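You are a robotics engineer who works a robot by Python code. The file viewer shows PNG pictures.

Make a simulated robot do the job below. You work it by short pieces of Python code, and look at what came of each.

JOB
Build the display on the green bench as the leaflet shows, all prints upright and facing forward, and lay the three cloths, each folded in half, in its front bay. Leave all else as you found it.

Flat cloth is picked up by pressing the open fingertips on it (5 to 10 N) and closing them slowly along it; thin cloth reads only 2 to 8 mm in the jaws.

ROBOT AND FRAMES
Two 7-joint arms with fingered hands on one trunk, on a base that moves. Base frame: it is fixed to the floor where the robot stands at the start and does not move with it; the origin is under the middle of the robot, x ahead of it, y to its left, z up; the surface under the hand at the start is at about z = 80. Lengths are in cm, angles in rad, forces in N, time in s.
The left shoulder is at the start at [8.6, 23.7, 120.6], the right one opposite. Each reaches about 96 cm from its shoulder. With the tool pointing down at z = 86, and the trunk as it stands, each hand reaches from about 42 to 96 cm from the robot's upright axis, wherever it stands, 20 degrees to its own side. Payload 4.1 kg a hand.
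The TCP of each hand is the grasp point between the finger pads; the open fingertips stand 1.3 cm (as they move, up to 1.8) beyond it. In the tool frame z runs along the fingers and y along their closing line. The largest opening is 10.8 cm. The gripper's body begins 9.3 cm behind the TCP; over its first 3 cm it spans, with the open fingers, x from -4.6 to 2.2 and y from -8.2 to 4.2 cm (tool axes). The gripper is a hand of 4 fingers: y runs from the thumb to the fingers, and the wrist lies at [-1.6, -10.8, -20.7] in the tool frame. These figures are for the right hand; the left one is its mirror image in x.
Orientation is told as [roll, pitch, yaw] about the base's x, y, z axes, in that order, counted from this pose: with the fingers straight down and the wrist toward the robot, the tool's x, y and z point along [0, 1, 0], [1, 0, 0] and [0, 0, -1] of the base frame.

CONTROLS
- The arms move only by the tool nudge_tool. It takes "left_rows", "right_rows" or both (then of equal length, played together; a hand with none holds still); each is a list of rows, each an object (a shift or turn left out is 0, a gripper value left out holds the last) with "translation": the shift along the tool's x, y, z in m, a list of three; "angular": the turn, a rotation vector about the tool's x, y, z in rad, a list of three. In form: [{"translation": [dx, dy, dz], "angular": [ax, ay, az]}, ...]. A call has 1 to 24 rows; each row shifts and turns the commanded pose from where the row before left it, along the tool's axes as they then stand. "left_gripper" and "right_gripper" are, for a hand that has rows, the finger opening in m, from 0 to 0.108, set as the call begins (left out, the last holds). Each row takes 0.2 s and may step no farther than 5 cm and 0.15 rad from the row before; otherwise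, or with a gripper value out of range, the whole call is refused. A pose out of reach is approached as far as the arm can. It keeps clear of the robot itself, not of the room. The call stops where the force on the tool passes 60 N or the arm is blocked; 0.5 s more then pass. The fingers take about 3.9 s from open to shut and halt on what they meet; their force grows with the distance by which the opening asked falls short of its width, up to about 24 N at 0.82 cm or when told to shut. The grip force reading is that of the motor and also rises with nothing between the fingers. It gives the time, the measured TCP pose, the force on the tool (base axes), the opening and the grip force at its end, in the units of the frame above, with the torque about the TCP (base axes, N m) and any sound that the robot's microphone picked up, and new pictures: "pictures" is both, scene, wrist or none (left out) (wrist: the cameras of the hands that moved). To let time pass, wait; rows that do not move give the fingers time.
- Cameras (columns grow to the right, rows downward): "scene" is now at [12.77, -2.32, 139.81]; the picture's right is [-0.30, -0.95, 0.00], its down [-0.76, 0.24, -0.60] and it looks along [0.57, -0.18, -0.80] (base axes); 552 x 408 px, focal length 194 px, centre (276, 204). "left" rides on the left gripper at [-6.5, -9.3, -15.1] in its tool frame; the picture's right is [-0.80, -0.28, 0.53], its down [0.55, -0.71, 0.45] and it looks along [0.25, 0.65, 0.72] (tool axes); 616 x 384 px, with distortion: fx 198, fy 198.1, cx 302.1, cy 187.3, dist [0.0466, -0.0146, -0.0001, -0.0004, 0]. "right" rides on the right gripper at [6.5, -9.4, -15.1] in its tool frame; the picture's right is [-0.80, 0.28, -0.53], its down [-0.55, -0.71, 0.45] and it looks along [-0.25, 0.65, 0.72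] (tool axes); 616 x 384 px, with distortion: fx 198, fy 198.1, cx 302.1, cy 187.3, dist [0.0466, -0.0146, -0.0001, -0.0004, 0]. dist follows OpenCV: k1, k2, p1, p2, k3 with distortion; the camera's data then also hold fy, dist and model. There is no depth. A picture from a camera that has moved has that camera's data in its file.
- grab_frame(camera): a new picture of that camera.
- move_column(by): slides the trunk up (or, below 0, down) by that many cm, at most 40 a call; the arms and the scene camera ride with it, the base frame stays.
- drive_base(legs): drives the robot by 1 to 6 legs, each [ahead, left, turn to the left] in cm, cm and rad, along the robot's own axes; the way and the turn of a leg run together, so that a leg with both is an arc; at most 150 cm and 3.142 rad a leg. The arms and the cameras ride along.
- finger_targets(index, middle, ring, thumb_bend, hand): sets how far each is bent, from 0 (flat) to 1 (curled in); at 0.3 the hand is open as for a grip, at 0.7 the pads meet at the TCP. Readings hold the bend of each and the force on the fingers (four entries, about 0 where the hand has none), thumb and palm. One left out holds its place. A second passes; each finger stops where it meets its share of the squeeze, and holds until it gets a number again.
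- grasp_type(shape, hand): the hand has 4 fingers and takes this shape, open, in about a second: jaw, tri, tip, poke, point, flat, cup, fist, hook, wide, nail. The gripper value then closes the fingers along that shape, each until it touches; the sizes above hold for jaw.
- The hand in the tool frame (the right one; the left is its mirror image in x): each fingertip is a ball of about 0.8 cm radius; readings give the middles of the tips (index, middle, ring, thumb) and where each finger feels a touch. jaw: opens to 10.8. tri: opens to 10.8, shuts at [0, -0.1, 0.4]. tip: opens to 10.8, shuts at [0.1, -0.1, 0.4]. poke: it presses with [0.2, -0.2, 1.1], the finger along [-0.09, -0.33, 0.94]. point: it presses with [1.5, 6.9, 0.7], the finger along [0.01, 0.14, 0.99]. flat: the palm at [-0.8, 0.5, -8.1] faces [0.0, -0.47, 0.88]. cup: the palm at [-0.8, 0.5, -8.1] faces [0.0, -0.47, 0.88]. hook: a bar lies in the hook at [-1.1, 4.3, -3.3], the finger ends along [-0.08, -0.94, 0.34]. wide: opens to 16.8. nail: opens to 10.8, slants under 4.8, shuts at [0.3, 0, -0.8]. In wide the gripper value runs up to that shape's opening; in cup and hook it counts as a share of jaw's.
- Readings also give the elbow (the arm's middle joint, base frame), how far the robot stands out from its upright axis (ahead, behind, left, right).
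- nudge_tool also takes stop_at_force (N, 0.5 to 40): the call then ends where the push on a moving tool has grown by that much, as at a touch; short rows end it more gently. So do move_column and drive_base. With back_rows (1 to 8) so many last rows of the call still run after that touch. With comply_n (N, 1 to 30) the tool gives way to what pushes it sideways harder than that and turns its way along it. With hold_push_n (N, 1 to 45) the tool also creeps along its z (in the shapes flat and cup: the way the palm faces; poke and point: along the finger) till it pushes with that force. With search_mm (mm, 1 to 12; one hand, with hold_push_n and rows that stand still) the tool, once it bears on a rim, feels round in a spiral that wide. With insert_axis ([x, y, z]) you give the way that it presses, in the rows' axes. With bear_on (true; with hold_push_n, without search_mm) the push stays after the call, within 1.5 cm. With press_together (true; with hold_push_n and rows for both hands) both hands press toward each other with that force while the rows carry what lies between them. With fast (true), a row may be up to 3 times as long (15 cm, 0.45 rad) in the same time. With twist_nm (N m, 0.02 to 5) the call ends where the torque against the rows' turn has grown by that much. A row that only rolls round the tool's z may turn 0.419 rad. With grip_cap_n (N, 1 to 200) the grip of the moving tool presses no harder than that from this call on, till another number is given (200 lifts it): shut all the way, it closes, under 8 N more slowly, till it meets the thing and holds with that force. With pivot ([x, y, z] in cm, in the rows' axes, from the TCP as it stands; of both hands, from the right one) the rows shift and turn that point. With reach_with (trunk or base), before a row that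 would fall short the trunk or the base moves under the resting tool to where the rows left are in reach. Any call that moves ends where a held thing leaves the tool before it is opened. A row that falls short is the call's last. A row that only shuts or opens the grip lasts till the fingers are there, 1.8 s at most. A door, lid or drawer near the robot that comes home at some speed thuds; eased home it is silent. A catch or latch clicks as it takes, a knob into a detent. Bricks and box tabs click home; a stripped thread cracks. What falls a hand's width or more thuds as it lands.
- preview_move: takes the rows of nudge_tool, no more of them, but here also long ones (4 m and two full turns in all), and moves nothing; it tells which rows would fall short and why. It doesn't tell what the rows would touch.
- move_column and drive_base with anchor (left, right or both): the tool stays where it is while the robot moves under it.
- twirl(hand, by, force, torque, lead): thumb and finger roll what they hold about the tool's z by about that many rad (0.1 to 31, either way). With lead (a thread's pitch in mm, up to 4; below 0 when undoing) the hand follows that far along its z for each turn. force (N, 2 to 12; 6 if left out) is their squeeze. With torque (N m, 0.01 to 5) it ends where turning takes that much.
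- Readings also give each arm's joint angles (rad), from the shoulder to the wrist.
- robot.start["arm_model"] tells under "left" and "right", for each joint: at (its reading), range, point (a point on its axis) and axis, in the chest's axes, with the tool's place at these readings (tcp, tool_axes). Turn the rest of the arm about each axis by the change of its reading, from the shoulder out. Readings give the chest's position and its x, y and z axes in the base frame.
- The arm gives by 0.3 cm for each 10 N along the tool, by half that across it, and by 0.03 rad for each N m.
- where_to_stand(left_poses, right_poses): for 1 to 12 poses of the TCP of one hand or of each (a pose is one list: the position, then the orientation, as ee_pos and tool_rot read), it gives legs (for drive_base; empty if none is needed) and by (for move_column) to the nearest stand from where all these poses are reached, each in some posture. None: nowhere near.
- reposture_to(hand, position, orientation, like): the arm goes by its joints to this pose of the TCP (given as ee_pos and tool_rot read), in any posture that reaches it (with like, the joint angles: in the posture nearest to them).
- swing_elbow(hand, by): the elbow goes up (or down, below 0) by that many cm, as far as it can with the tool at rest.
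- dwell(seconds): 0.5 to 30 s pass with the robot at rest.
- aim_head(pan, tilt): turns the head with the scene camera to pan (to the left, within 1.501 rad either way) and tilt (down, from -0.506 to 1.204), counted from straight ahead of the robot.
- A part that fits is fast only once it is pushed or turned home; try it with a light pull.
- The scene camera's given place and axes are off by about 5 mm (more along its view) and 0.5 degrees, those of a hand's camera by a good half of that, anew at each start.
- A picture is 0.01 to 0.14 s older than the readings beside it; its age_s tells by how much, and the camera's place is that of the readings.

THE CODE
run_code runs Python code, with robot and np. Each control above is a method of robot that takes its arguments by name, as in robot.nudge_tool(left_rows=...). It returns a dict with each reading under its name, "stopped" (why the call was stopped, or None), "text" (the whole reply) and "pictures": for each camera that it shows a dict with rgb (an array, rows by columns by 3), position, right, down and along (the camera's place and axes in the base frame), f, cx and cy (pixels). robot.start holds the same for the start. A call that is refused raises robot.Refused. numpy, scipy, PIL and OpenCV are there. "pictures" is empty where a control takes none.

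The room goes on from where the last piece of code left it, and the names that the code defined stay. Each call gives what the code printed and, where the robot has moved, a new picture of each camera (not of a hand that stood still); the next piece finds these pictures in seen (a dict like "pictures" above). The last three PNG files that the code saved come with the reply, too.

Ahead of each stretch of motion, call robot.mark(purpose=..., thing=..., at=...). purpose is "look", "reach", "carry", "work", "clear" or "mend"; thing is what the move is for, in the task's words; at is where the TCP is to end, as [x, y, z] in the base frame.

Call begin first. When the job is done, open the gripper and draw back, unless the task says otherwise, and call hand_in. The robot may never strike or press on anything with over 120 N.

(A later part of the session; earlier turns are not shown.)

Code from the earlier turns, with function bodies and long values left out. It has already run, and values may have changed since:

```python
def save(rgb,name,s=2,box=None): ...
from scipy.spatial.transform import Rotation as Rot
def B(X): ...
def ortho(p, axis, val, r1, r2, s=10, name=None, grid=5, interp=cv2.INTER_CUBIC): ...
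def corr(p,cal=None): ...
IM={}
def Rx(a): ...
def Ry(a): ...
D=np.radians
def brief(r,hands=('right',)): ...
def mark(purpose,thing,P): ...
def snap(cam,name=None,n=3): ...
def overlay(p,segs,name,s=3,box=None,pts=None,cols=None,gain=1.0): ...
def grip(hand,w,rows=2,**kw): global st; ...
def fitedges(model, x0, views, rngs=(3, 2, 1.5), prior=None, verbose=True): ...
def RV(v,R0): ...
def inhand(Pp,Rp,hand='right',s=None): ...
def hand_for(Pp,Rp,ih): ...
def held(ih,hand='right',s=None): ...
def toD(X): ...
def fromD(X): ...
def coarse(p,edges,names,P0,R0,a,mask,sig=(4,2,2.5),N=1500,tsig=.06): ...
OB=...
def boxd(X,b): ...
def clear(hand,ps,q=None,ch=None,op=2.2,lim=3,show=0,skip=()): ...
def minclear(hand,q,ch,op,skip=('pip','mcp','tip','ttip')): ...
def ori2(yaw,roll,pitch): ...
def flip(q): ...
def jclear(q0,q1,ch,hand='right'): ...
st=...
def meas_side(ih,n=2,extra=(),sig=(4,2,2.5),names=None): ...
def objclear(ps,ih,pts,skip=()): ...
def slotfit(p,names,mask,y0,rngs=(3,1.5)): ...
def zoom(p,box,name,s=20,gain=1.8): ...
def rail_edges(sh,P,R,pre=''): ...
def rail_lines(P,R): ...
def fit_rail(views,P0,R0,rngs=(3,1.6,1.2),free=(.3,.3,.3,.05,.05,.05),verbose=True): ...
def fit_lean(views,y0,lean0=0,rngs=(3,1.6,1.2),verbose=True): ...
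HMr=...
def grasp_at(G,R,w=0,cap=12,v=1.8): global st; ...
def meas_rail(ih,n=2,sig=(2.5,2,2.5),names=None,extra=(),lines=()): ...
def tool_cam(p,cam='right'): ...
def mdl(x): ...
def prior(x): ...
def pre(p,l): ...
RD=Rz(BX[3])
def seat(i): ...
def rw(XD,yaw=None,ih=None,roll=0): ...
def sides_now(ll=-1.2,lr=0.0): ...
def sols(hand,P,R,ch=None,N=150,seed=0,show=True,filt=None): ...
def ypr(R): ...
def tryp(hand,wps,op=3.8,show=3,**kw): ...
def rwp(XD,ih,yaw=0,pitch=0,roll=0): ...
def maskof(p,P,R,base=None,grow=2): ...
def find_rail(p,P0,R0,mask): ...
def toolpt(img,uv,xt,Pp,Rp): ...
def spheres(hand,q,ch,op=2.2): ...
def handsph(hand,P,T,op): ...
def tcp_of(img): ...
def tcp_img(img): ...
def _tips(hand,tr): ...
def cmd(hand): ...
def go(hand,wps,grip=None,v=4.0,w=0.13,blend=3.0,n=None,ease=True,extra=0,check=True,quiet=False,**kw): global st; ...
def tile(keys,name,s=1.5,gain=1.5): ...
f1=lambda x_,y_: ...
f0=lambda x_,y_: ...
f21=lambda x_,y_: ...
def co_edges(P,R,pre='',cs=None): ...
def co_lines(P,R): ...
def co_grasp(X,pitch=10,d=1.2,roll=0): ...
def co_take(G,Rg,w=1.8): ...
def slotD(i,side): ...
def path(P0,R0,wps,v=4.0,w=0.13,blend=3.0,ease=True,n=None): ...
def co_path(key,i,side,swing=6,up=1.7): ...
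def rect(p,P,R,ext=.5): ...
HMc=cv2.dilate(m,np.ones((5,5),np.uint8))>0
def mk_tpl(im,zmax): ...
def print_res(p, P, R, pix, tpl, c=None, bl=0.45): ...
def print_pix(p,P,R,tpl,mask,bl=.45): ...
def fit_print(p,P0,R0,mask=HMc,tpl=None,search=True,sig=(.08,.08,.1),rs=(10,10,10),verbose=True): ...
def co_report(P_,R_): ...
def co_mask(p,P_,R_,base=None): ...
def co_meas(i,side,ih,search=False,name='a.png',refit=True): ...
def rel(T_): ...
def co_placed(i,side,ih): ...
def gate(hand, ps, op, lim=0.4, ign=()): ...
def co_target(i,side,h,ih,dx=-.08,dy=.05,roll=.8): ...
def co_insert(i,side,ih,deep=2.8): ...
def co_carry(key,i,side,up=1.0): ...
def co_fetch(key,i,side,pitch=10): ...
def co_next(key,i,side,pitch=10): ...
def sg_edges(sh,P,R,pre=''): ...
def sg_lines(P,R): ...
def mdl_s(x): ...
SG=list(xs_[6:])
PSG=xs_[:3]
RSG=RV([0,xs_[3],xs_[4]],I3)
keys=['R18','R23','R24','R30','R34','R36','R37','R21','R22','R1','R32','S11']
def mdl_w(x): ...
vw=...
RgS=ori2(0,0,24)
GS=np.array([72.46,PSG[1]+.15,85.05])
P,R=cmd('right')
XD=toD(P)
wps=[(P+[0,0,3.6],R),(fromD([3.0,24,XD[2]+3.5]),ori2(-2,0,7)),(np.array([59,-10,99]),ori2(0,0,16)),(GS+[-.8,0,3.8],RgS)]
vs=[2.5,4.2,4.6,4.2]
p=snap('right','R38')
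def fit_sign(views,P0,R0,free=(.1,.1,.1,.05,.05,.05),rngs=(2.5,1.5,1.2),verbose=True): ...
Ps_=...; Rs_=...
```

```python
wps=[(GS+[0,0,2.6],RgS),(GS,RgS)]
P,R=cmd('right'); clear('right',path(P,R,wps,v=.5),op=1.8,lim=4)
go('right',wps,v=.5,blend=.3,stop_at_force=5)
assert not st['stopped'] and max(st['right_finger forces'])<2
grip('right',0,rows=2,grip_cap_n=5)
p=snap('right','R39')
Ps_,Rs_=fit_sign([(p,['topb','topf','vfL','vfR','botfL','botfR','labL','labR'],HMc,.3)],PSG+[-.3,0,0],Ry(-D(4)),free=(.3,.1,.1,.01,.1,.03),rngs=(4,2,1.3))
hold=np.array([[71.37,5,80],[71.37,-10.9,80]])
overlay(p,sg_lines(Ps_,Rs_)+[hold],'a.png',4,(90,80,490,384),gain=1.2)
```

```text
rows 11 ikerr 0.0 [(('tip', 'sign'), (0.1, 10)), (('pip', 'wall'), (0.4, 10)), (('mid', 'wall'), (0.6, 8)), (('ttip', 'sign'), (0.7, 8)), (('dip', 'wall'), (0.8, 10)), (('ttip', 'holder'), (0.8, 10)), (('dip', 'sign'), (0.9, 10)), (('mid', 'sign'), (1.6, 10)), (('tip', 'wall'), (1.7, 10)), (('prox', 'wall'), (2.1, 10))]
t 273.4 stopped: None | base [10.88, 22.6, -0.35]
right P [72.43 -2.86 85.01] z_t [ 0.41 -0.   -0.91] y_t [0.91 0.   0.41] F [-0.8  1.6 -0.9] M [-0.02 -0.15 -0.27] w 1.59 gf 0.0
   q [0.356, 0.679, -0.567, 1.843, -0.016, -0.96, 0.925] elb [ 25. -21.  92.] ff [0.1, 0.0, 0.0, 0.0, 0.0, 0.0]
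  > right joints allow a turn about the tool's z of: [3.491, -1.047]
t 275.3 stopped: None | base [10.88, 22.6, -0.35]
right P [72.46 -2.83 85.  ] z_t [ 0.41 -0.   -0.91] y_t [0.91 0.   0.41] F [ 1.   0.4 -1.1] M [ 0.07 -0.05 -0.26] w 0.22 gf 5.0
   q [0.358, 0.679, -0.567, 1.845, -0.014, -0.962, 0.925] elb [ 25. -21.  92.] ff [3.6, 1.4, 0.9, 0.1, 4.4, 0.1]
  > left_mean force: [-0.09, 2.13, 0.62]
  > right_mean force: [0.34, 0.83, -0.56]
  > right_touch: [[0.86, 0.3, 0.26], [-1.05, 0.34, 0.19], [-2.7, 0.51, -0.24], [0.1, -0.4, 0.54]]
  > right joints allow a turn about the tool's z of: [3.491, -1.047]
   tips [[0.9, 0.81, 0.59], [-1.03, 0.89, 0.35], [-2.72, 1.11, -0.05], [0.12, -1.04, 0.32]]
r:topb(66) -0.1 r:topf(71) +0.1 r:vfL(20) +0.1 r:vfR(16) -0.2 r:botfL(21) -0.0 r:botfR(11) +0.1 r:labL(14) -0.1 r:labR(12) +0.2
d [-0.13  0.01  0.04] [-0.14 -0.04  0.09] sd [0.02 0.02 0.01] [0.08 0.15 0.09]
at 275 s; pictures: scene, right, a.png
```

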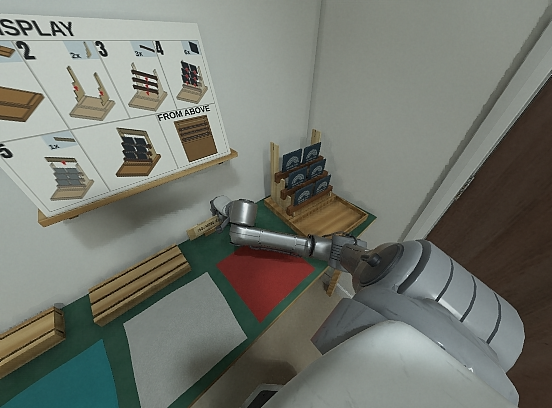

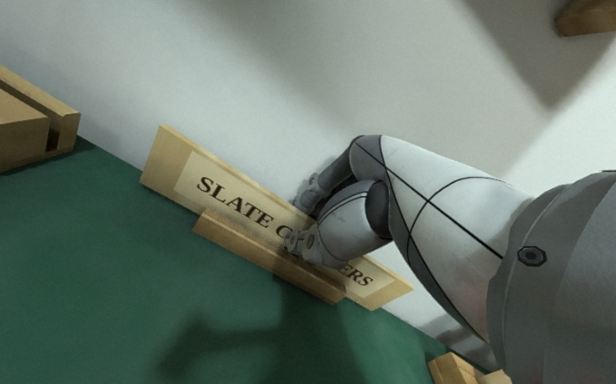

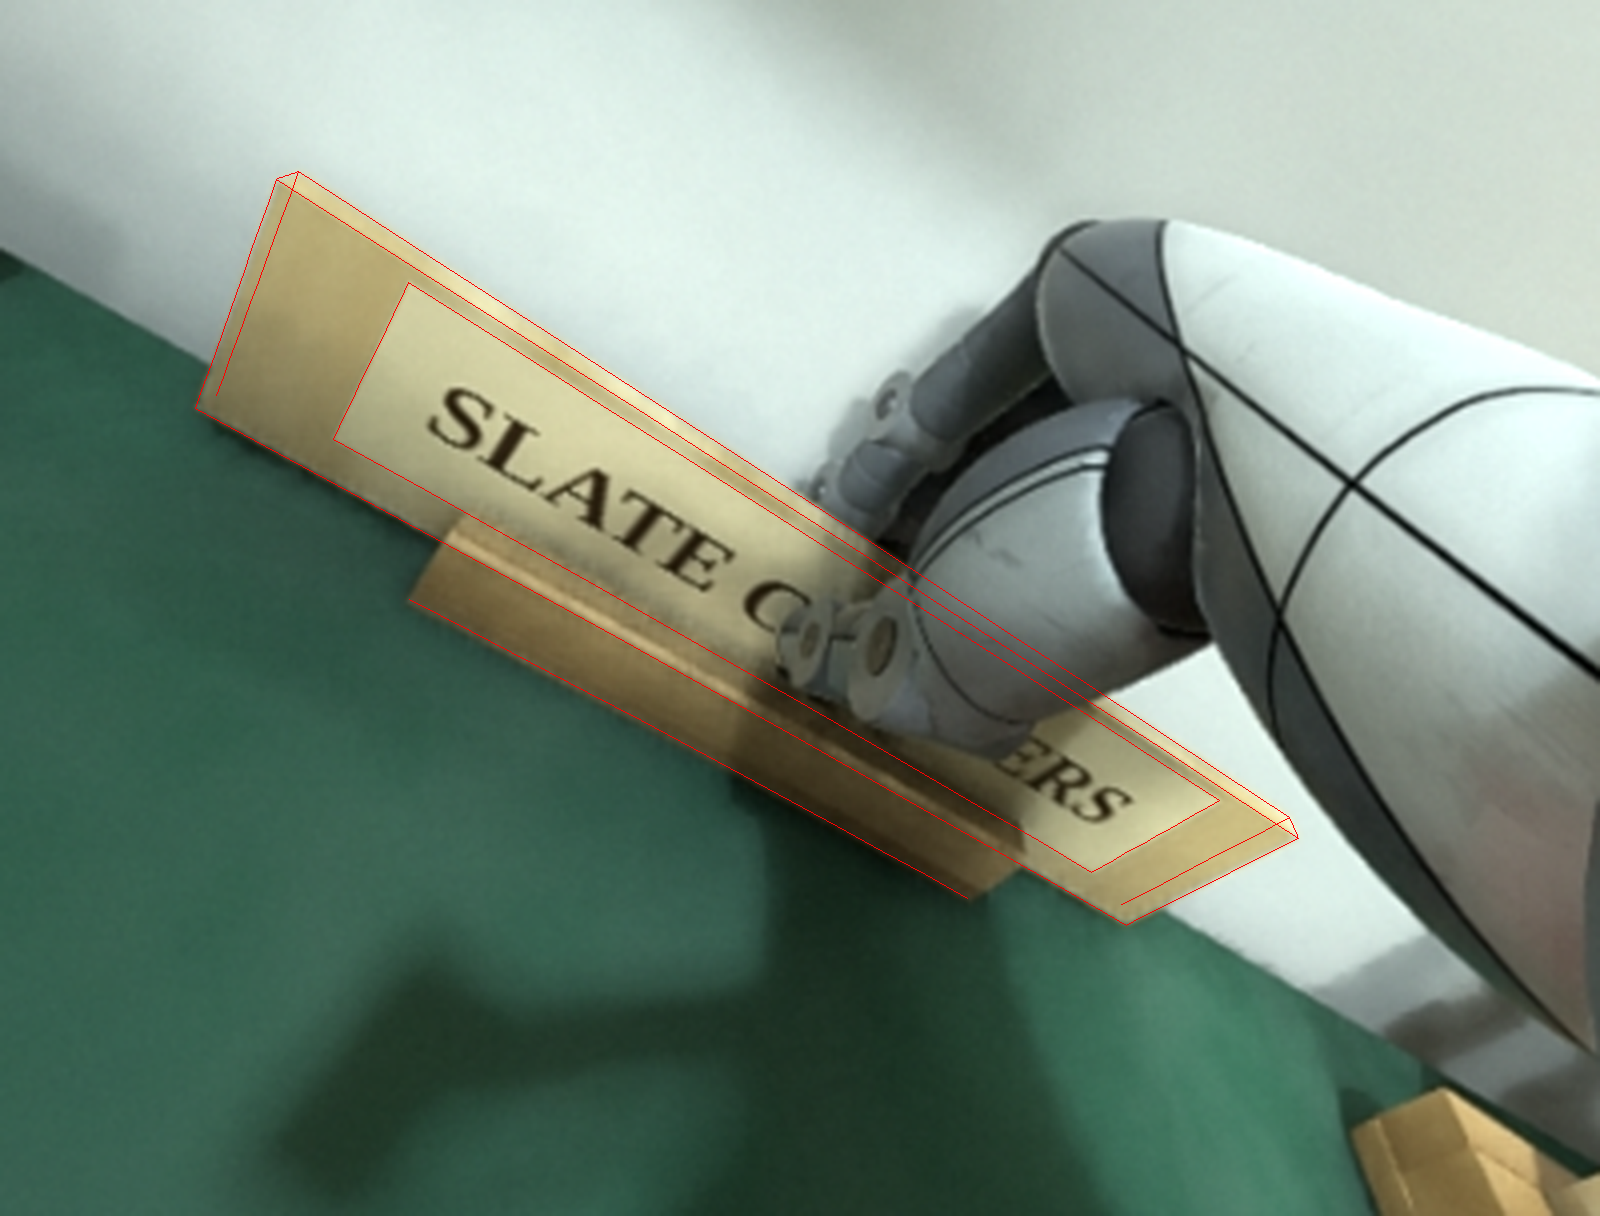

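```python
ihS0=inhand(Ps_,Rs_)
P,R=cmd('right'); mark('carry','sign',fromD([14.2,11.8,29.2]))
go('right',[(P+[-.2,0,2.6],R),(P+[-1.2,0,3.8],R)],v=.8,blend=.4)
p=snap('right','R40')
SN=['topb','topf','botf','vfL','vfR','labL','labR','labt','labb']
def meas_sign(ih,sig=(2,2,2),p=None,lines=(),mask=None,name='a.png'):
    p=p or snap('right',None,2); mask=HMc if mask is None else mask
    P_,R_=coarse(p,lambda P,R:sg_edges(SG,P,R),SN,*held(ih),np.array([0,0,-1.9]),mask,sig=sig,N=900)
    P_,R_=fit_sign([(p,SN,mask,.3)],P_,R_,rngs=(2,1.3))
    if name: overlay(p,sg_lines(P_,R_)+list(lines),name,4,(90,80,490,384),gain=1.2,cols=[(255,0,0)]*13+[(0,0,255)]*30)
    return inhand(P_,R_),p
def swing(ih,deg):
    P_,R_=held(ih); g=P_+R_@[0,0,-1.9]; R2=R_@Ry(-D(deg)); return inhand(g-R2@[0,0,-1.9],R2)
ihS1,p=meas_sign(swing(ihS0,11),sig=(2,6,3),p=p,lines=[hold]); print(ihS1[0],ypr(hand_for(np.zeros(3),RD,ihS1)[1]),st['right_fingertips'])
```

```text
t 277.2 stopped: stopped in row 8 (right hand): the held thing left the tool; the commanded pose is now the measured one | base [10.88, 22.6, -0.35]
right P [71.29 -2.77 88.87] z_t [ 0.41 -0.   -0.91] y_t [0.91 0.   0.41] F [-0.5  0.7  0.4] M [ 0.15  0.01 -0.05] w 0.0 gf 0.8
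   q [0.375, 0.728, -0.557, 1.953, 0.037, -1.058, 0.925] elb [ 26. -22.  94.] ff [0.0, 0.0, 0.1, 0.1, 0.1, 0.0]
  > right joints allow a turn about the tool's z of: [3.491, -1.222]
  > stopped in row 8 (right hand): the held thing left the tool; the commanded pose is now the measured one
r:topb(1) +0.1 r:botf(45) +0.0 r:vfL(8) +0.1 r:labL(4) -0.1 r:labR(6) +0.0 r:labt(1) +0.7 r:labb(36) -0.1
d [ 0.24  0.05 -0.06] [-0.18  2.28 -0.2 ] sd [0.05 0.04 0.02] [0.24 0.53 0.25]
[-0.06  0.61 -1.42] [-1.8 19.5  1.4] [[0.92, 0.62, 0.46], [-0.95, 0.72, 0.32], [-2.76, 0.86, 0.05], [0.08, -0.95, 0.29]]
at 277 s; pictures: scene, right, a.png
```

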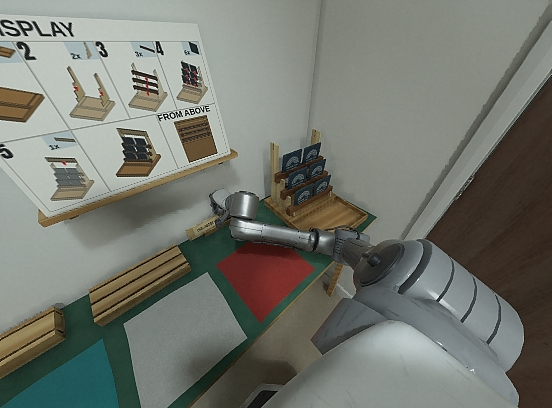

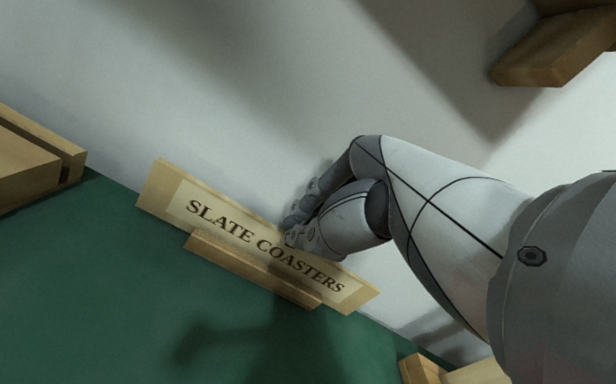

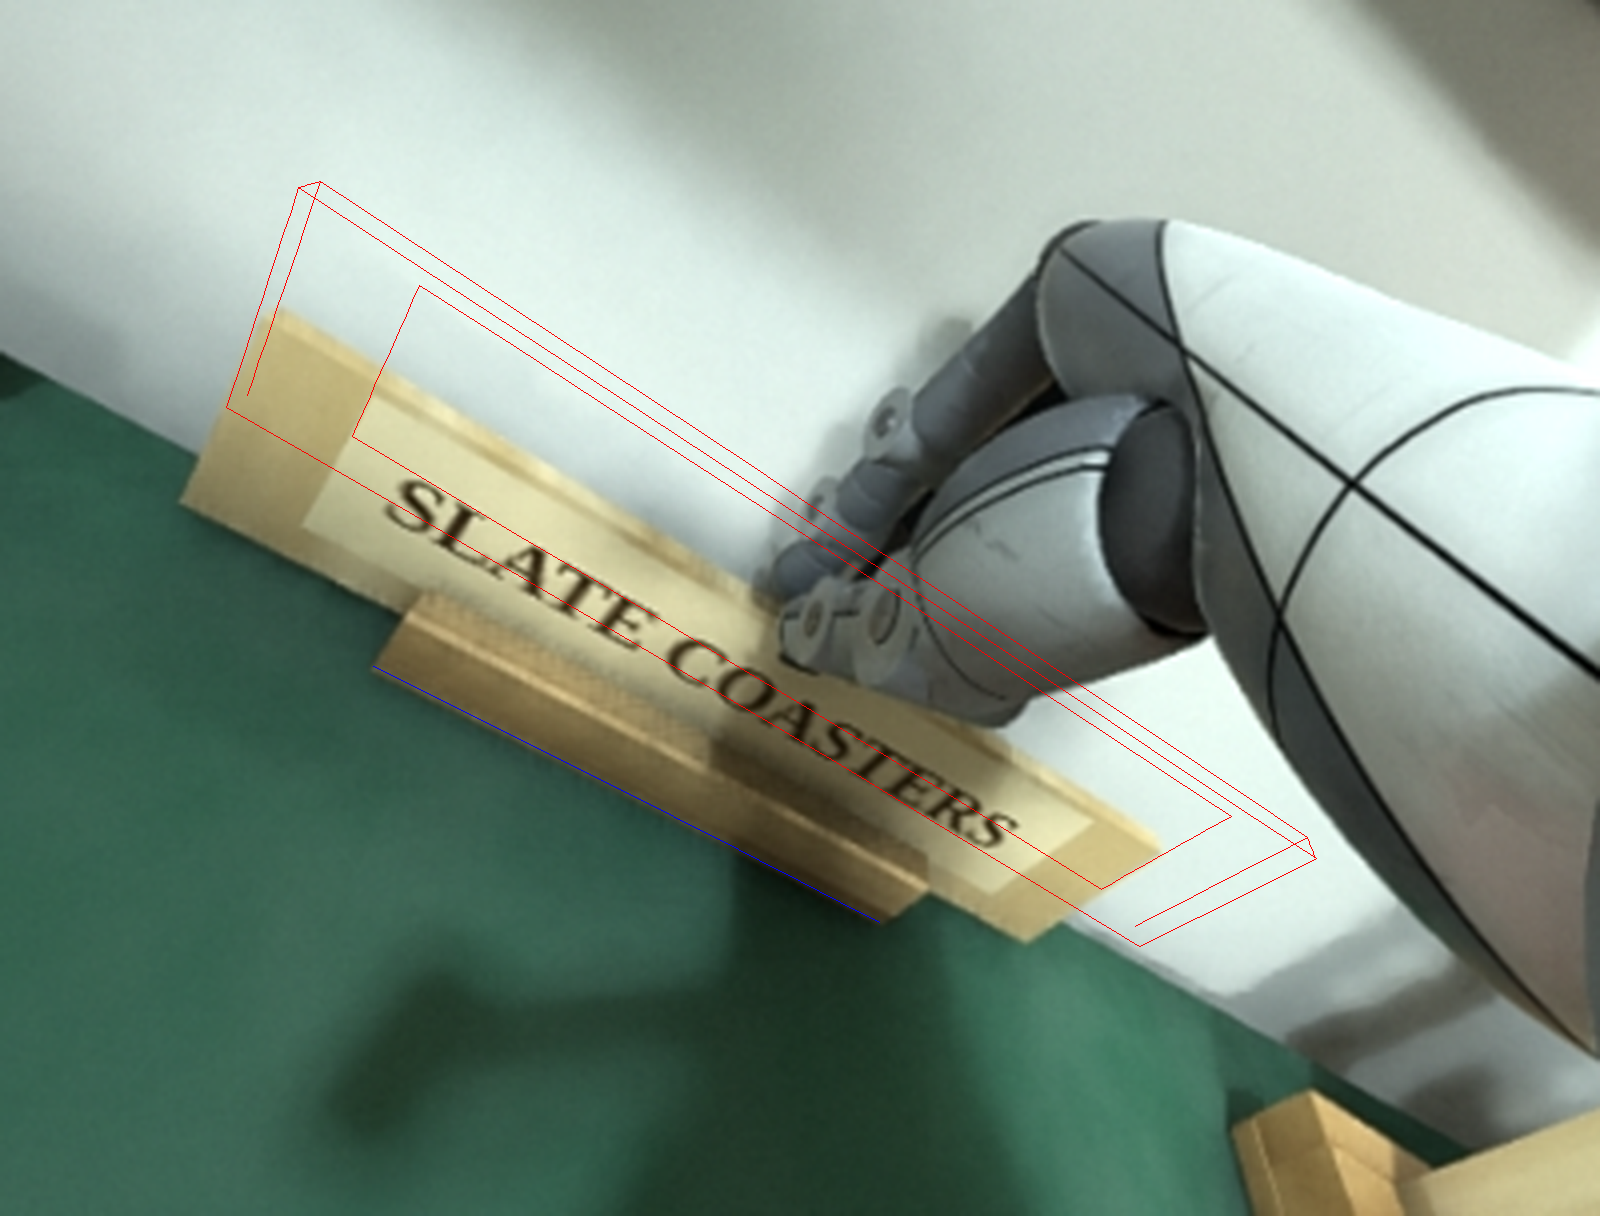

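```python
Ps2,Rs2=fit_sign([(p,['topb','topf','vfL','vfR','botfL','botfR','labL','labR'],HMc,.3)],PSG+[-.25,0,0],Ry(-D(2)),free=(.3,.1,.1,.01,.1,.03),rngs=(4,2,1.3))
print(Ps2,np.degrees(Rot.from_matrix(Rs2).as_rotvec()),Ps2+Rs2@[0,0,-5.9])
print(Ps_+Rs_@[0,0,-5.9])
```

```text
r:topb(61) -0.1 r:topf(60) +0.1 r:vfL(16) +0.0 r:vfR(13) -0.2 r:botfL(18) -0.1 r:botfR(10) +0.0 r:labL(12) -0.1 r:labR(10) +0.2
d [0.19 0.15 0.03] [-0.14  1.9   0.12] sd [0.02 0.02 0.02] [0.11 0.16 0.11]
[72.76 -2.78 86.63] [-0.14 -0.1   0.13] [72.77 -2.79 80.73]
[72.81 -2.94 80.75]
at 277 s; pictures: none, as the robot has not moved
```

```python
GS=np.array([72.62,Ps2[1]+.15,85.0])
mark('mend','sign',GS)
go('right',[(GS+[0,0,2.7],RgS),(GS,RgS)],grip=1.45,v=[.35,.5],blend=.3,stop_at_force=5)
assert not st['stopped'] and max(st['right_finger forces'])<2
P,R=cmd('right'); go('right',[(P+[.13,0,0],R)],n=1,extra=2,grip=0,grip_cap_n=9); 
if st['right_grip_force']<7: grip('right',0,rows=1)
p=snap('right','R41')
Ps_,Rs_=fit_sign([(p,['topb','topf','vfL','vfR','botfL','botfR','labL','labR'],HMc,.3)],Ps2,Ry(-D(1)),free=(.3,.1,.1,.01,.1,.03),rngs=(4,2,1.3)); print(Ps_,np.degrees(Rot.from_matrix(Rs_).as_rotvec()),Ps_+Rs_@[0,0,-5.9],st['right_fingertips'])
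```

```text
t 280.4 stopped: None | base [10.88, 22.6, -0.35]
right P [72.79 -2.66 85.14] z_t [ 0.41 -0.   -0.91] y_t [0.91 0.   0.41] F [-1.5 -1.5  0.2] M [ 0.34 -0.08  0.39] w 1.48 gf 0.1
   q [0.367, 0.674, -0.569, 1.834, -0.014, -0.962, 0.923] elb [ 26. -21.  92.] ff [0.1, 0.1, 0.0, 0.0, 0.0, 0.0]
  > right joints allow a turn about the tool's z of: [3.316, -1.047]
t 281.4 stopped: None | base [10.88, 22.6, -0.35]
right P [72.88 -2.71 85.15] z_t [ 0.41 -0.   -0.91] y_t [0.91 0.   0.41] F [-2.3 -0.3  0.1] M [ 0.24 -0.03 -0.01] w 0.52 gf 9.1
   q [0.368, 0.675, -0.569, 1.831, -0.012, -0.96, 0.923] elb [ 26. -21.  92.] ff [1.3, 0.8, 0.3, 0.0, 2.7, 0.1]
  > left_mean force: [0.17, 2.27, 0.58]
  > right_mean force: [-1.63, -0.38, 0.4]
  > right_touch: [[0.84, 0.05, 0.19], [-0.99, 0.2, 0.21], -, [0.0, -0.69, 0.61]]
  > right joints allow a turn about the tool's z of: [3.316, -1.047]
r:topb(65) -0.1 r:topf(72) +0.1 r:vfL(21) +0.1 r:vfR(16) -0.2 r:botfL(21) +0.0 r:botfR(12) +0.0 r:labL(15) -0.1 r:labR(12) +0.2
d [-0.12 -0.   -0.06] [-0.14 -0.48  0.04] sd [0.02 0.02 0.01] [0.08 0.15 0.09]
[72.64 -2.78 86.57] [-0.14 -1.48  0.04] [72.79 -2.8  80.67] [[0.83, 0.68, 0.49], [-1.03, 0.71, 0.41], [-2.82, 0.92, 0.07], [-0.01, -1.4, 0.29]]
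at 281 s; pictures: scene, right
```

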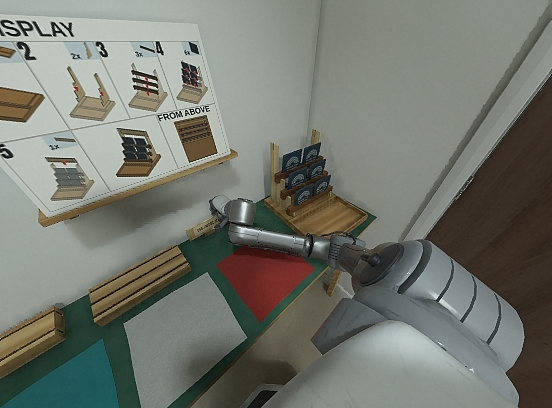

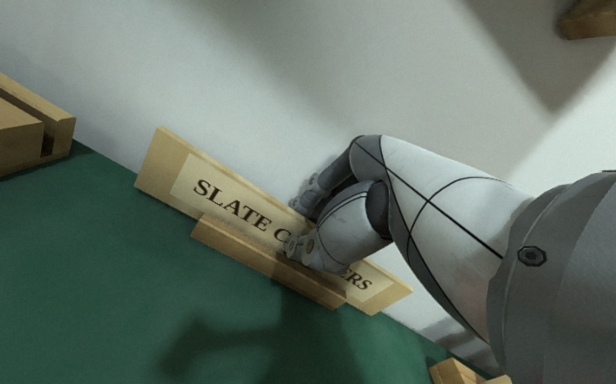

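```python
st=robot.dwell(seconds=.5); brief(st); print(st['right_fingertips'])
p=snap('right','R41')
Ps_,Rs_=fit_sign([(p,['topb','topf','vfL','vfR','botfL','botfR','labL','labR'],HMc,.3)],Ps_,Rs_,free=(.3,.1,.1,.01,.1,.03),rngs=(2,1.3)); print(Ps_,np.degrees(Rot.from_matrix(Rs_).as_rotvec()),Ps_+Rs_@[0,0,-5.9])
```

```text
t 281.9 stopped: None | base [10.88, 22.6, -0.35]
right P [72.85 -2.72 85.1 ] z_t [ 0.41 -0.   -0.91] y_t [0.91 0.   0.41] F [-3.4 -0.6  0. ] M [ 0.31  0.04 -0.04] w 0.44 gf 9.3
   q [0.368, 0.675, -0.569, 1.831, -0.01, -0.96, 0.922] elb [ 26. -21.  92.] ff [4.8, 1.6, 1.3, 0.0, 9.1, 0.0]
  > left_mean force: [0.16, 2.29, 0.6]
  > right_mean force: [-3.12, 0.42, 0.1]
  > right_touch: [[0.9, 0.14, 0.24], [-0.9, 0.19, 0.09], [-2.85, 0.27, -0.11], [-0.08, -0.69, 0.57]]
[[0.9, 0.57, 0.38], [-1.02, 0.7, 0.28], [-2.82, 0.92, 0.07], [-0.05, -1.23, 0.33]]
r:topb(64) -0.1 r:topf(72) +0.1 r:vfL(21) +0.1 r:vfR(16) -0.2 r:botfL(21) -0.0 r:botfR(12) +0.0 r:labL(15) -0.1 r:labR(12) +0.2
d [0.05 0.   0.03] [0.01 0.23 0.07] sd [0.02 0.02 0.01] [0.08 0.15 0.09]
[72.69 -2.78 86.6 ] [-0.13 -1.25  0.12] [72.82 -2.79 80.7 ]
at 282 s; pictures: scene
```

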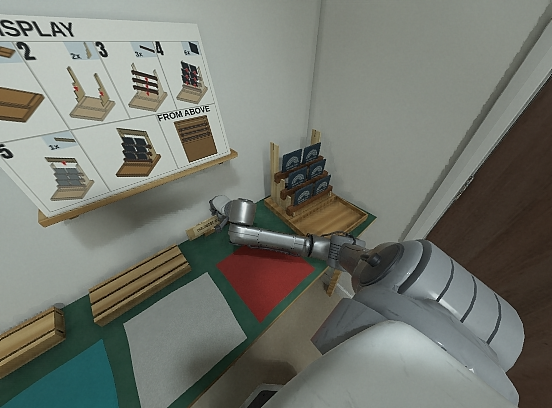

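```python
ihS0=inhand(Ps_,Rs_)
P,R=cmd('right'); mark('carry','sign',fromD([14.2,11.8,29.2]))
go('right',[(P+[0,0,2.6],R),(P+[-1.5,0,3.8],R)],v=.8,blend=.3)
p=snap('right','R42')
ihS1,p=meas_sign(swing(ihS0,14),sig=(2,6,3),p=p,lines=[hold]); print(ihS1[0],ypr(hand_for(np.zeros(3),RD,ihS1)[1]),st['right_fingertips'])
```

```text
t 284.0 stopped: None | base [10.88, 22.6, -0.35]
right P [71.44 -2.7  88.89] z_t [ 0.41 -0.   -0.91] y_t [0.91 0.   0.41] F [-0.1 -0.9 -0.9] M [0.46 0.05 0.14] w 0.18 gf 9.2
   q [0.38, 0.726, -0.557, 1.95, 0.038, -1.059, 0.925] elb [ 26. -22.  94.] ff [5.1, 2.0, 0.7, 0.0, 7.8, 0.0]
  > right_touch: [[0.92, 0.02, 0.26], [-0.93, 0.13, 0.36], [-2.84, 0.21, -0.02], [0.08, -0.57, 0.49]]
  > right joints allow a turn about the tool's z of: [3.491, -1.222]
r:topb(72) -0.2 r:topf(81) +0.2 r:botf(84) -0.0 r:vfL(16) +0.2 r:vfR(15) -0.2 r:labL(11) -0.2 r:labR(11) +0.2 r:labt(42) -0.1 r:labb(58) +0.1
d [ 0.07  0.07 -0.03] [-0.35  0.17 -0.24] sd [0.02 0.02 0.01] [0.09 0.13 0.11]
[-0.04 -0.03 -1.5 ] [-5.6  7.2 -0.4] [[0.9, 0.57, 0.38], [-0.93, 0.65, 0.39], [-2.75, 0.75, 0.01], [-0.05, -1.23, 0.33]]
at 284 s; pictures: scene, right, a.png
```

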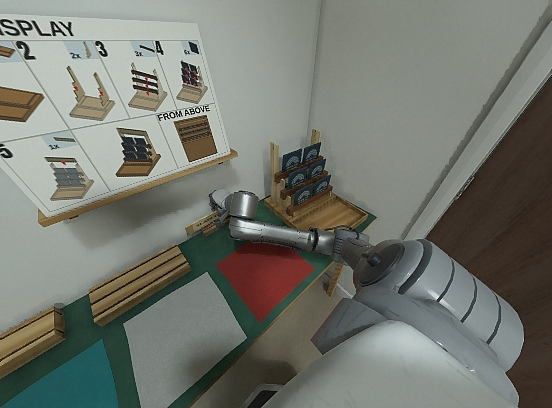

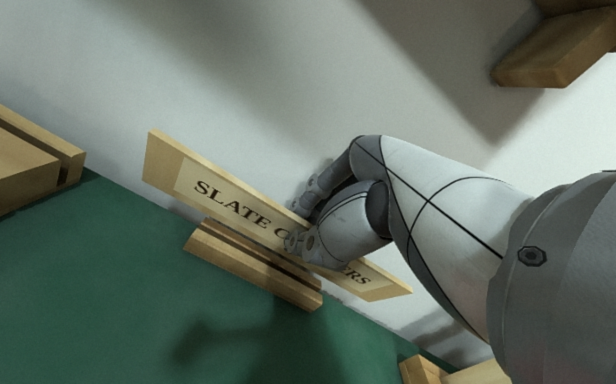

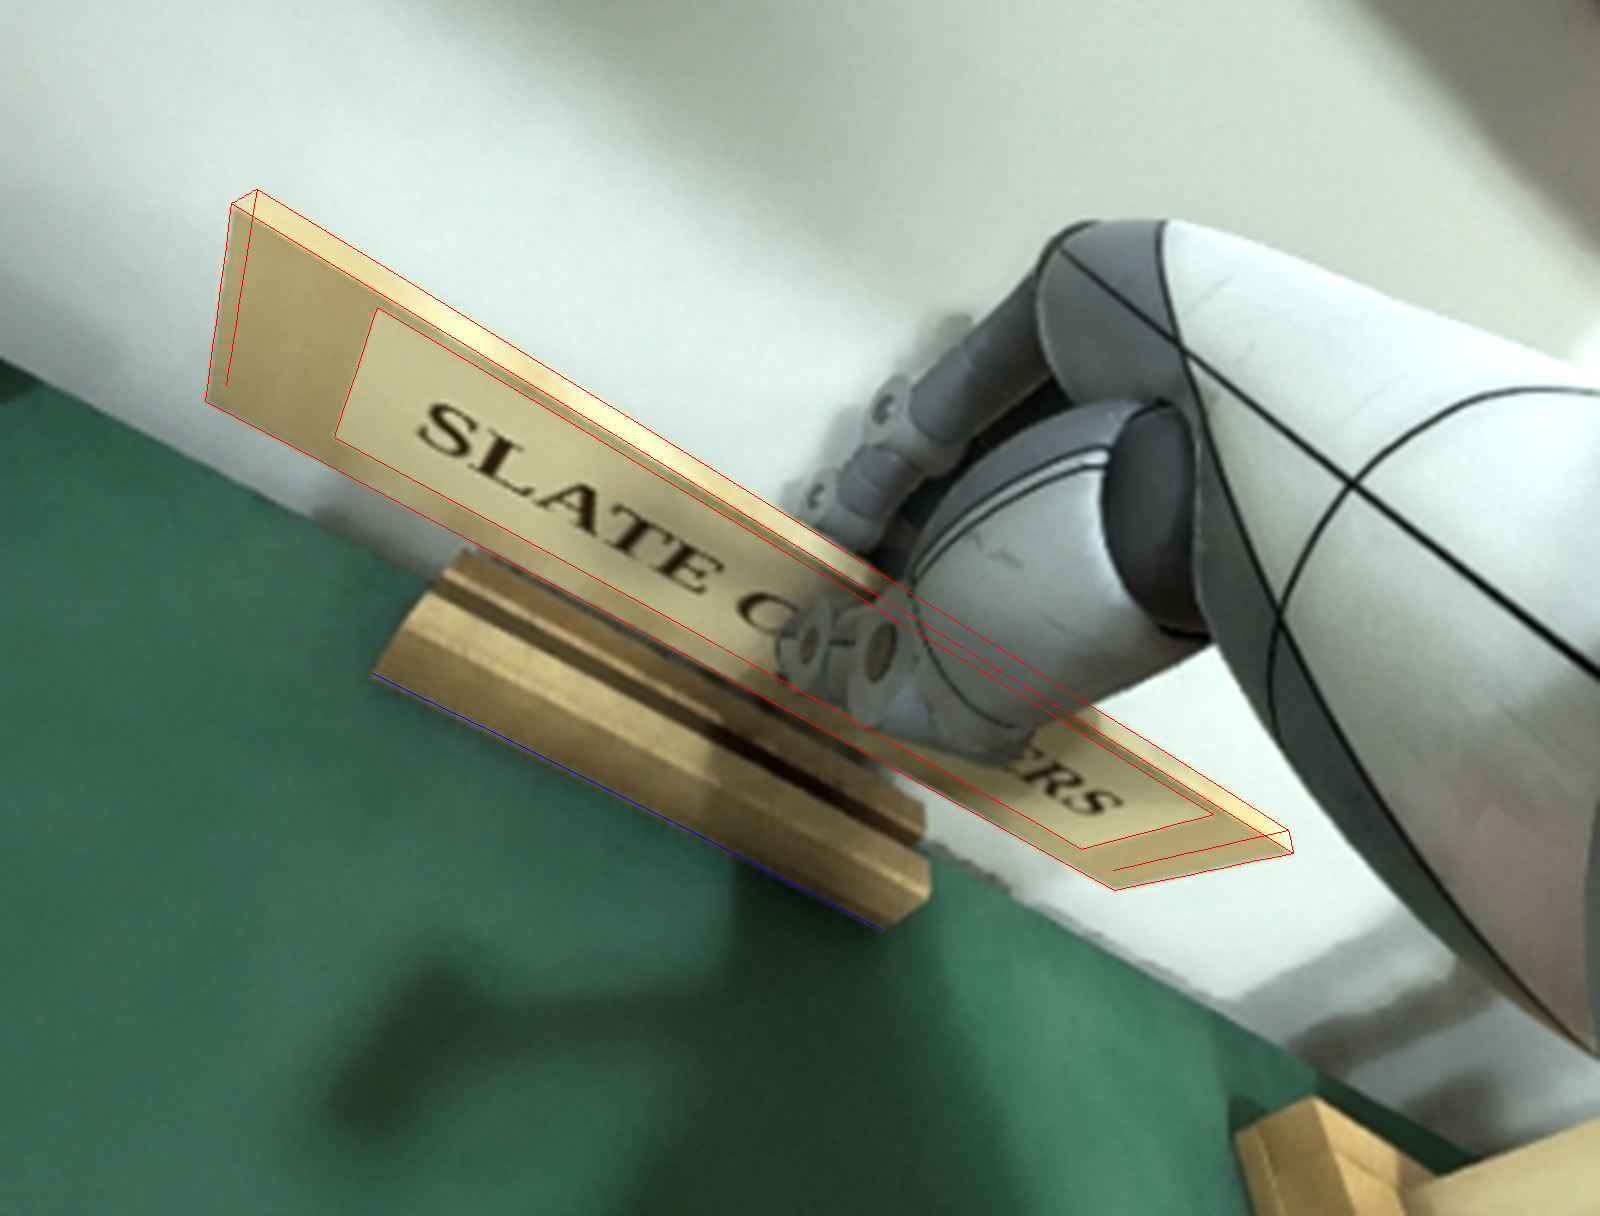

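```python
OB.pop('sign',None)
def post_edges(x,pre=''):
    # x: slot centre x, side plane y, top z (display), lean, slot width, front s, back s
    R=RD@Rx(x[3]); P0=fromD(x[:3]); f=lambda a,b,c:P0+R@np.array([a,b,c]); M={}; hw=x[4]/2; a0,a1=x[5],x[6]
    for s,n in ((1,'l'),(-1,'r')):
        y=s*.3
        M['f'+n]=(f(a0,y,0),f(a0,y,-3.6)); M['F'+n]=(f(a0,y,-3.6),f(a0,y,-9)); M['b'+n]=(f(a1,y,0),f(a1,y,-3.6)); M['B'+n]=(f(a1,y,-3.6),f(a1,y,-9))
        M['t0'+n]=(f(a0,y,0),f(-hw,y,0)); M['t1'+n]=(f(hw,y,0),f(a1,y,0)); M['k0'+n]=(f(-hw,y,0),f(-hw,y,-3)); M['k1'+n]=(f(hw,y,0),f(hw,y,-3)); M['kb'+n]=(f(-hw,y,-3),f(hw,y,-3))
    for n,a in (('e0',a0),('e1',-hw),('e2',hw),('e3',a1)): M[n]=(f(a,-.3,0),f(a,.3,0))
    return {pre+k:v for k,v in M.items()}
def post_lines(x): return [np.array(v) for v in post_edges(x).values()]
xL=np.array([14.15,23.6,27.8,0,.75,-2.71,1.99]); xR=xL.copy(); xR[1]=0
nL=['fl','fr','Fl','Fr','br','Br','t0l','t0r','t1l','t1r','k0r','k1r']
xL,sd=fitedges(post_edges,xL,[(IM['R35'],nL,None,.3),(IM['R30'],nL,None,.3),(IM['R36'],['fl','fr','Fl','Fr','t0l','t0r','e1','e2','e3'],None,.3),(IM['R37'],['fl','fr','Fl','Fr','e2'],None,.3),(IM['R31'],['fl','fr','Fl','Fr','br','Br','k0r','k1r'],None,.3)],(3,1.6,1.2),prior=lambda x:[x[3]/.03]); print(xL.round(3),sd.round(2))
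nR=['fl','fr','bl','t0l','t1l','k0l','k1l']
xR[4:]=xL[4:]
xR,sd=fitedges(post_edges,xR,[(IM[k],nR,HMc,.3) for k in ('R34','R31','R24','R23','R36','R37')]+[(snap('scene'),['fl','fr','br','bl','t0l','t1l'],None,.5)],(4,2,1.3),prior=lambda x:np.r_[x[3]/.02,(x[4:]-xL[4:])/.03,(x[2]-xL[2])/.1]); print(xR.round(3),sd.round(2))
overlay(IM['R35'],post_lines(xL),'a.png',10,(90,15,190,130),gain=1.1); overlay(IM['R34'],post_lines(xR),'b.png',12,(385,90,470,160),gain=1.1)
```

```text
r:t0r(1) -0.4 r:t1r(1) +0.3 r:k0r(1) -0.4 r:k1r(5) -0.4 r:fl(18) -0.3 r:fr(17) -0.2 r:Fl(17) -0.3 r:Fr(15) -0.2 r:br(15) -0.2 r:Br(16) -0.3 r:t0l(7) -0.0 r:t0r(7) +0.0 r:t1l(4) +0.2 r:t1r(3) +0.2 r:k0r(14) -0.2 r:k1r(14) -0.1 r:Fl(7) +0.8 r:e1(2) +0.6 r:e2(2) +0.6 r:e3(1) +0.1 r:fl(11) +0.1 r:fr(11) -0.1 r:Fl(12) +0.0 r:Fr(12) -0.2 r:fl(17) +0.2 r:fr(19) +0.2 r:Fl(26) +0.0 r:Fr(25) +0.2 r:br(12) +0.2 r:Br(22) +0.1 r:k0r(11) +0.3 r:k1r(11) +0.5
[13.93 23.6  27.88 -0.    0.64 -2.61  1.97] [0.01 0.01 0.01 0.   0.02 0.01 0.01]
r:fl(10) -0.0 r:bl(13) +0.1 r:t0l(2) +0.3 r:t1l(2) +0.0 r:t1l(3) +0.4 r:k1l(17) +0.2 r:t0l(5) -0.2 r:t1l(2) -0.2 r:k1l(7) -0.9 r:fl(9) +0.2 r:fr(1) -0.8 r:k0l(4) -0.2 r:fl(1) -0.4 s:fl(2) -0.3 s:fr(1) -1.2 s:bl(2) -0.9 s:t0l(2) -0.1
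[14.24  0.12 27.87 -0.04  0.55 -2.62  1.64] [0.02 0.02 0.01 0.01 0.03 0.02 0.04]
at 284 s; pictures: a.png, b.png
```

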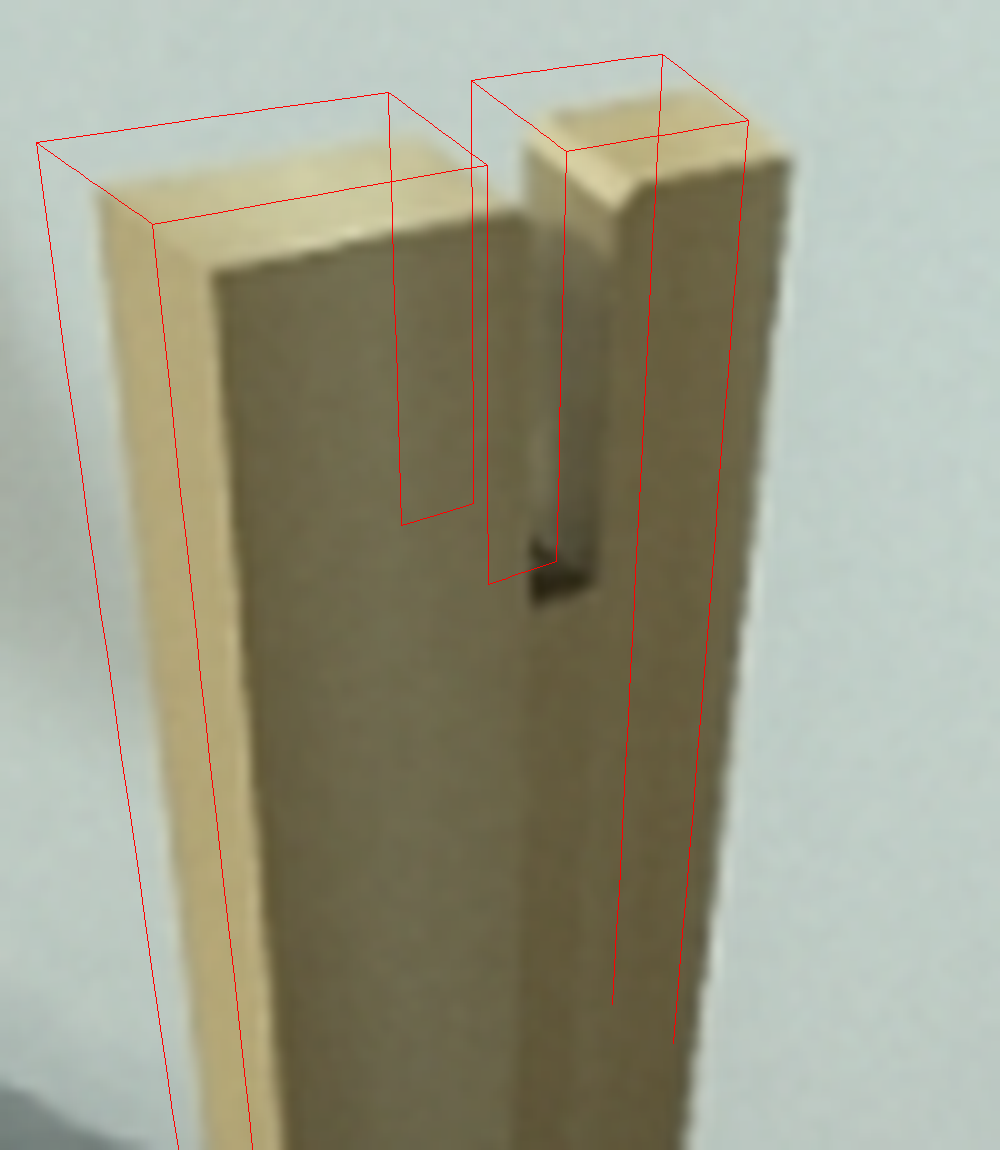

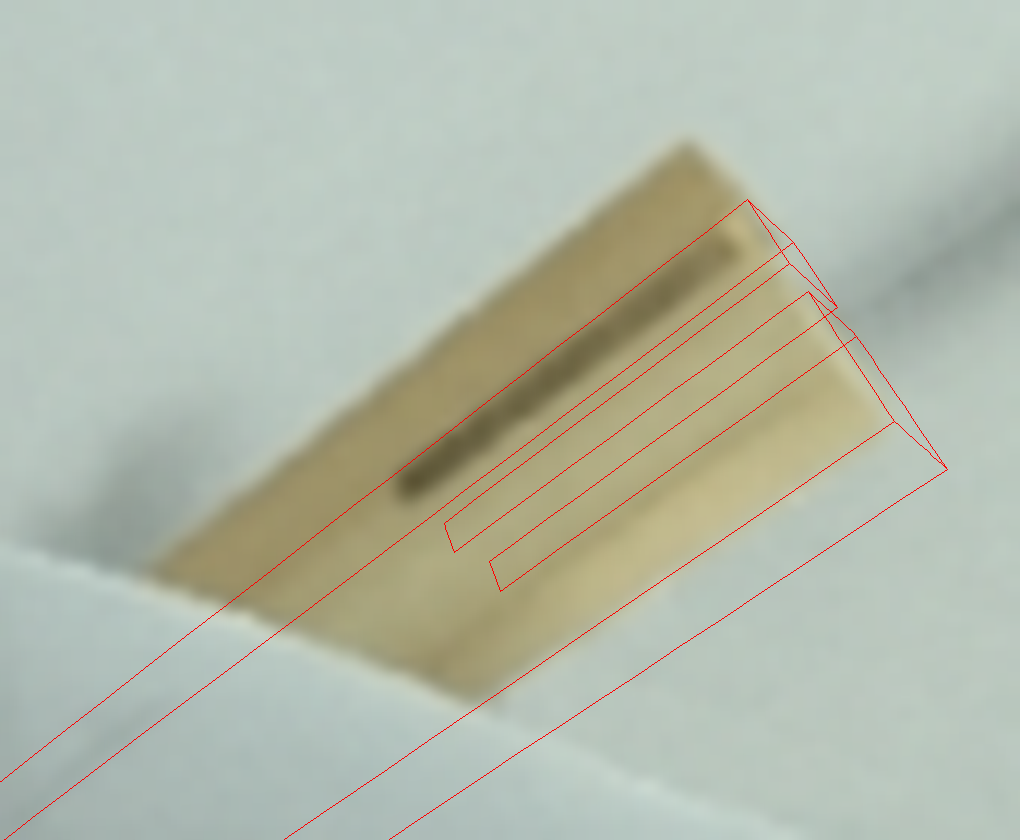

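```python
sgpts=np.array([[a*.29,b,z] for a in (-1,1) for b in np.linspace(-13.5,13.5,28) for z in np.linspace(-5.9,0,5)])
ih=ihS1; P,R=cmd('right'); print(toD(held(ih)[0]))
wps=[hand_for([62,-2.5,95],Ry(-D(12)),ih),rwp([1.5,42,27],ih,2,5),rwp([2.5,27,36],ih),rwp([9,13.5,36],ih),rwp([14.2,11.85,35.2],ih)]
vs=[3.2,4.4,4.4,4,2.2]; ps=path(P,R,wps,v=vs); clear('right',ps,op=.2,show=4); objclear(ps,ih,sgpts,skip=('table',))
gate('right',ps,.2,.8)
mark('carry','sign',wps[-1][0]); go('right',wps,v=vs,grip=0,grip_cap_n=12)
ihS2,p=meas_sign(ih,sig=(2,4,4),name=None); IM['R43']=p
def sg_report(ih):
    P_,R_=held(ih); print('sign bottom at posts L',toD(P_+R_@[0,11.8,-SG[1]]),'R',toD(P_+R_@[0,-11.8,-SG[1]]),'rot',np.degrees(Rot.from_matrix(RD.T@R_).as_rotvec()))
sg_report(ihS2)
xL=np.array([14.2,23.3,27.8,0,.66,-2.61,1.97]); xR=xL.copy(); xR[1]=.3
overlay(p,sg_lines(*held(ihS2))+post_lines(xL)+post_lines(xR),'a.png',5,(110,100,450,384),gain=1.2,cols=[(255,0,0)]*13+[(0,0,255)]*60)
```

```text
[15.94 49.22  6.89]
3 [63.3 -2.6 93.4] [ 0.33  0.81 -0.52  2.25  0.14 -1.34  0.95] elb [ 24. -25.  95.] err 0.0
7 [ 56.9  -8.2 107.3] [ 0.46  0.89 -0.1   2.47  0.64 -1.81  0.84] elb [ 27. -27. 100.] err 0.7
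11 [ 56.  -21.8 116.7] [ 0.49  1.08  0.29  2.24  1.04 -1.89  0.62] elb [ 25. -32. 107.] err 0.0
15 [ 60.8 -36.2 117.9] [ 0.54  1.17  0.32  1.76  1.05 -1.71  0.24] elb [ 25. -33. 111.] err 0.0
19 [ 66.4 -39.9 117.1] [ 0.7   1.17  0.17  1.48  1.01 -1.59  0.1 ] elb [ 29. -32. 113.] err 0.0
rows 20 ikerr 0.7 [(('pip', 'wall'), (2.7, 0)), (('pip', 'shelf'), (2.9, 7)), (('mid', 'wall'), (3.0, 0))]
obj [('sRd', (1.4, 19)), ('sLd', (1.4, 19)), ('holder', (2.5, 0))]
least clearance (2.72, 'pip', 'wall', 0) rows 20
t 289.2 stopped: None | base [10.88, 22.6, -0.35]
right P [ 66.36 -39.84 117.01] z_t [ 0.12 -0.02 -0.99] y_t [ 0.99 -0.1   0.13] F [-0.5  1.1 -0.8] M [ 0.09 -0.05 -0.05] w 0.0 gf 12.0
   q [0.646, 1.285, 0.073, 1.515, 1.134, -1.48, 0.176] elb [ 26. -34. 116.] ff [7.3, 2.8, 0.7, 0.0, 10.7, 0.0]
  > right_touch: [[0.78, 0.01, 0.46], [-0.99, -0.04, 0.41], [-2.83, -0.03, -0.02], [-0.06, -0.63, 0.43]]
  > right joints allow a turn about the tool's z of: [2.618, -1.222]
r:topb(72) -0.2 r:topf(35) +0.2 r:botf(84) -0.0 r:vfL(16) +0.1 r:vfR(15) -0.1 r:labL(11) -0.2 r:labR(11) +0.2 r:labt(58) -0.0 r:labb(67) +0.1
d [ 0.   -0.1   0.03] [-0.01  0.34  0.25] sd [0.02 0.02 0.02] [0.11 0.13 0.08]
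sign bottom at posts L [14.55 23.59 29.16] R [13.74  0.01 29.34] rot [-0.43 -0.38 -1.96]
at 289 s; pictures: scene, right, a.png
```

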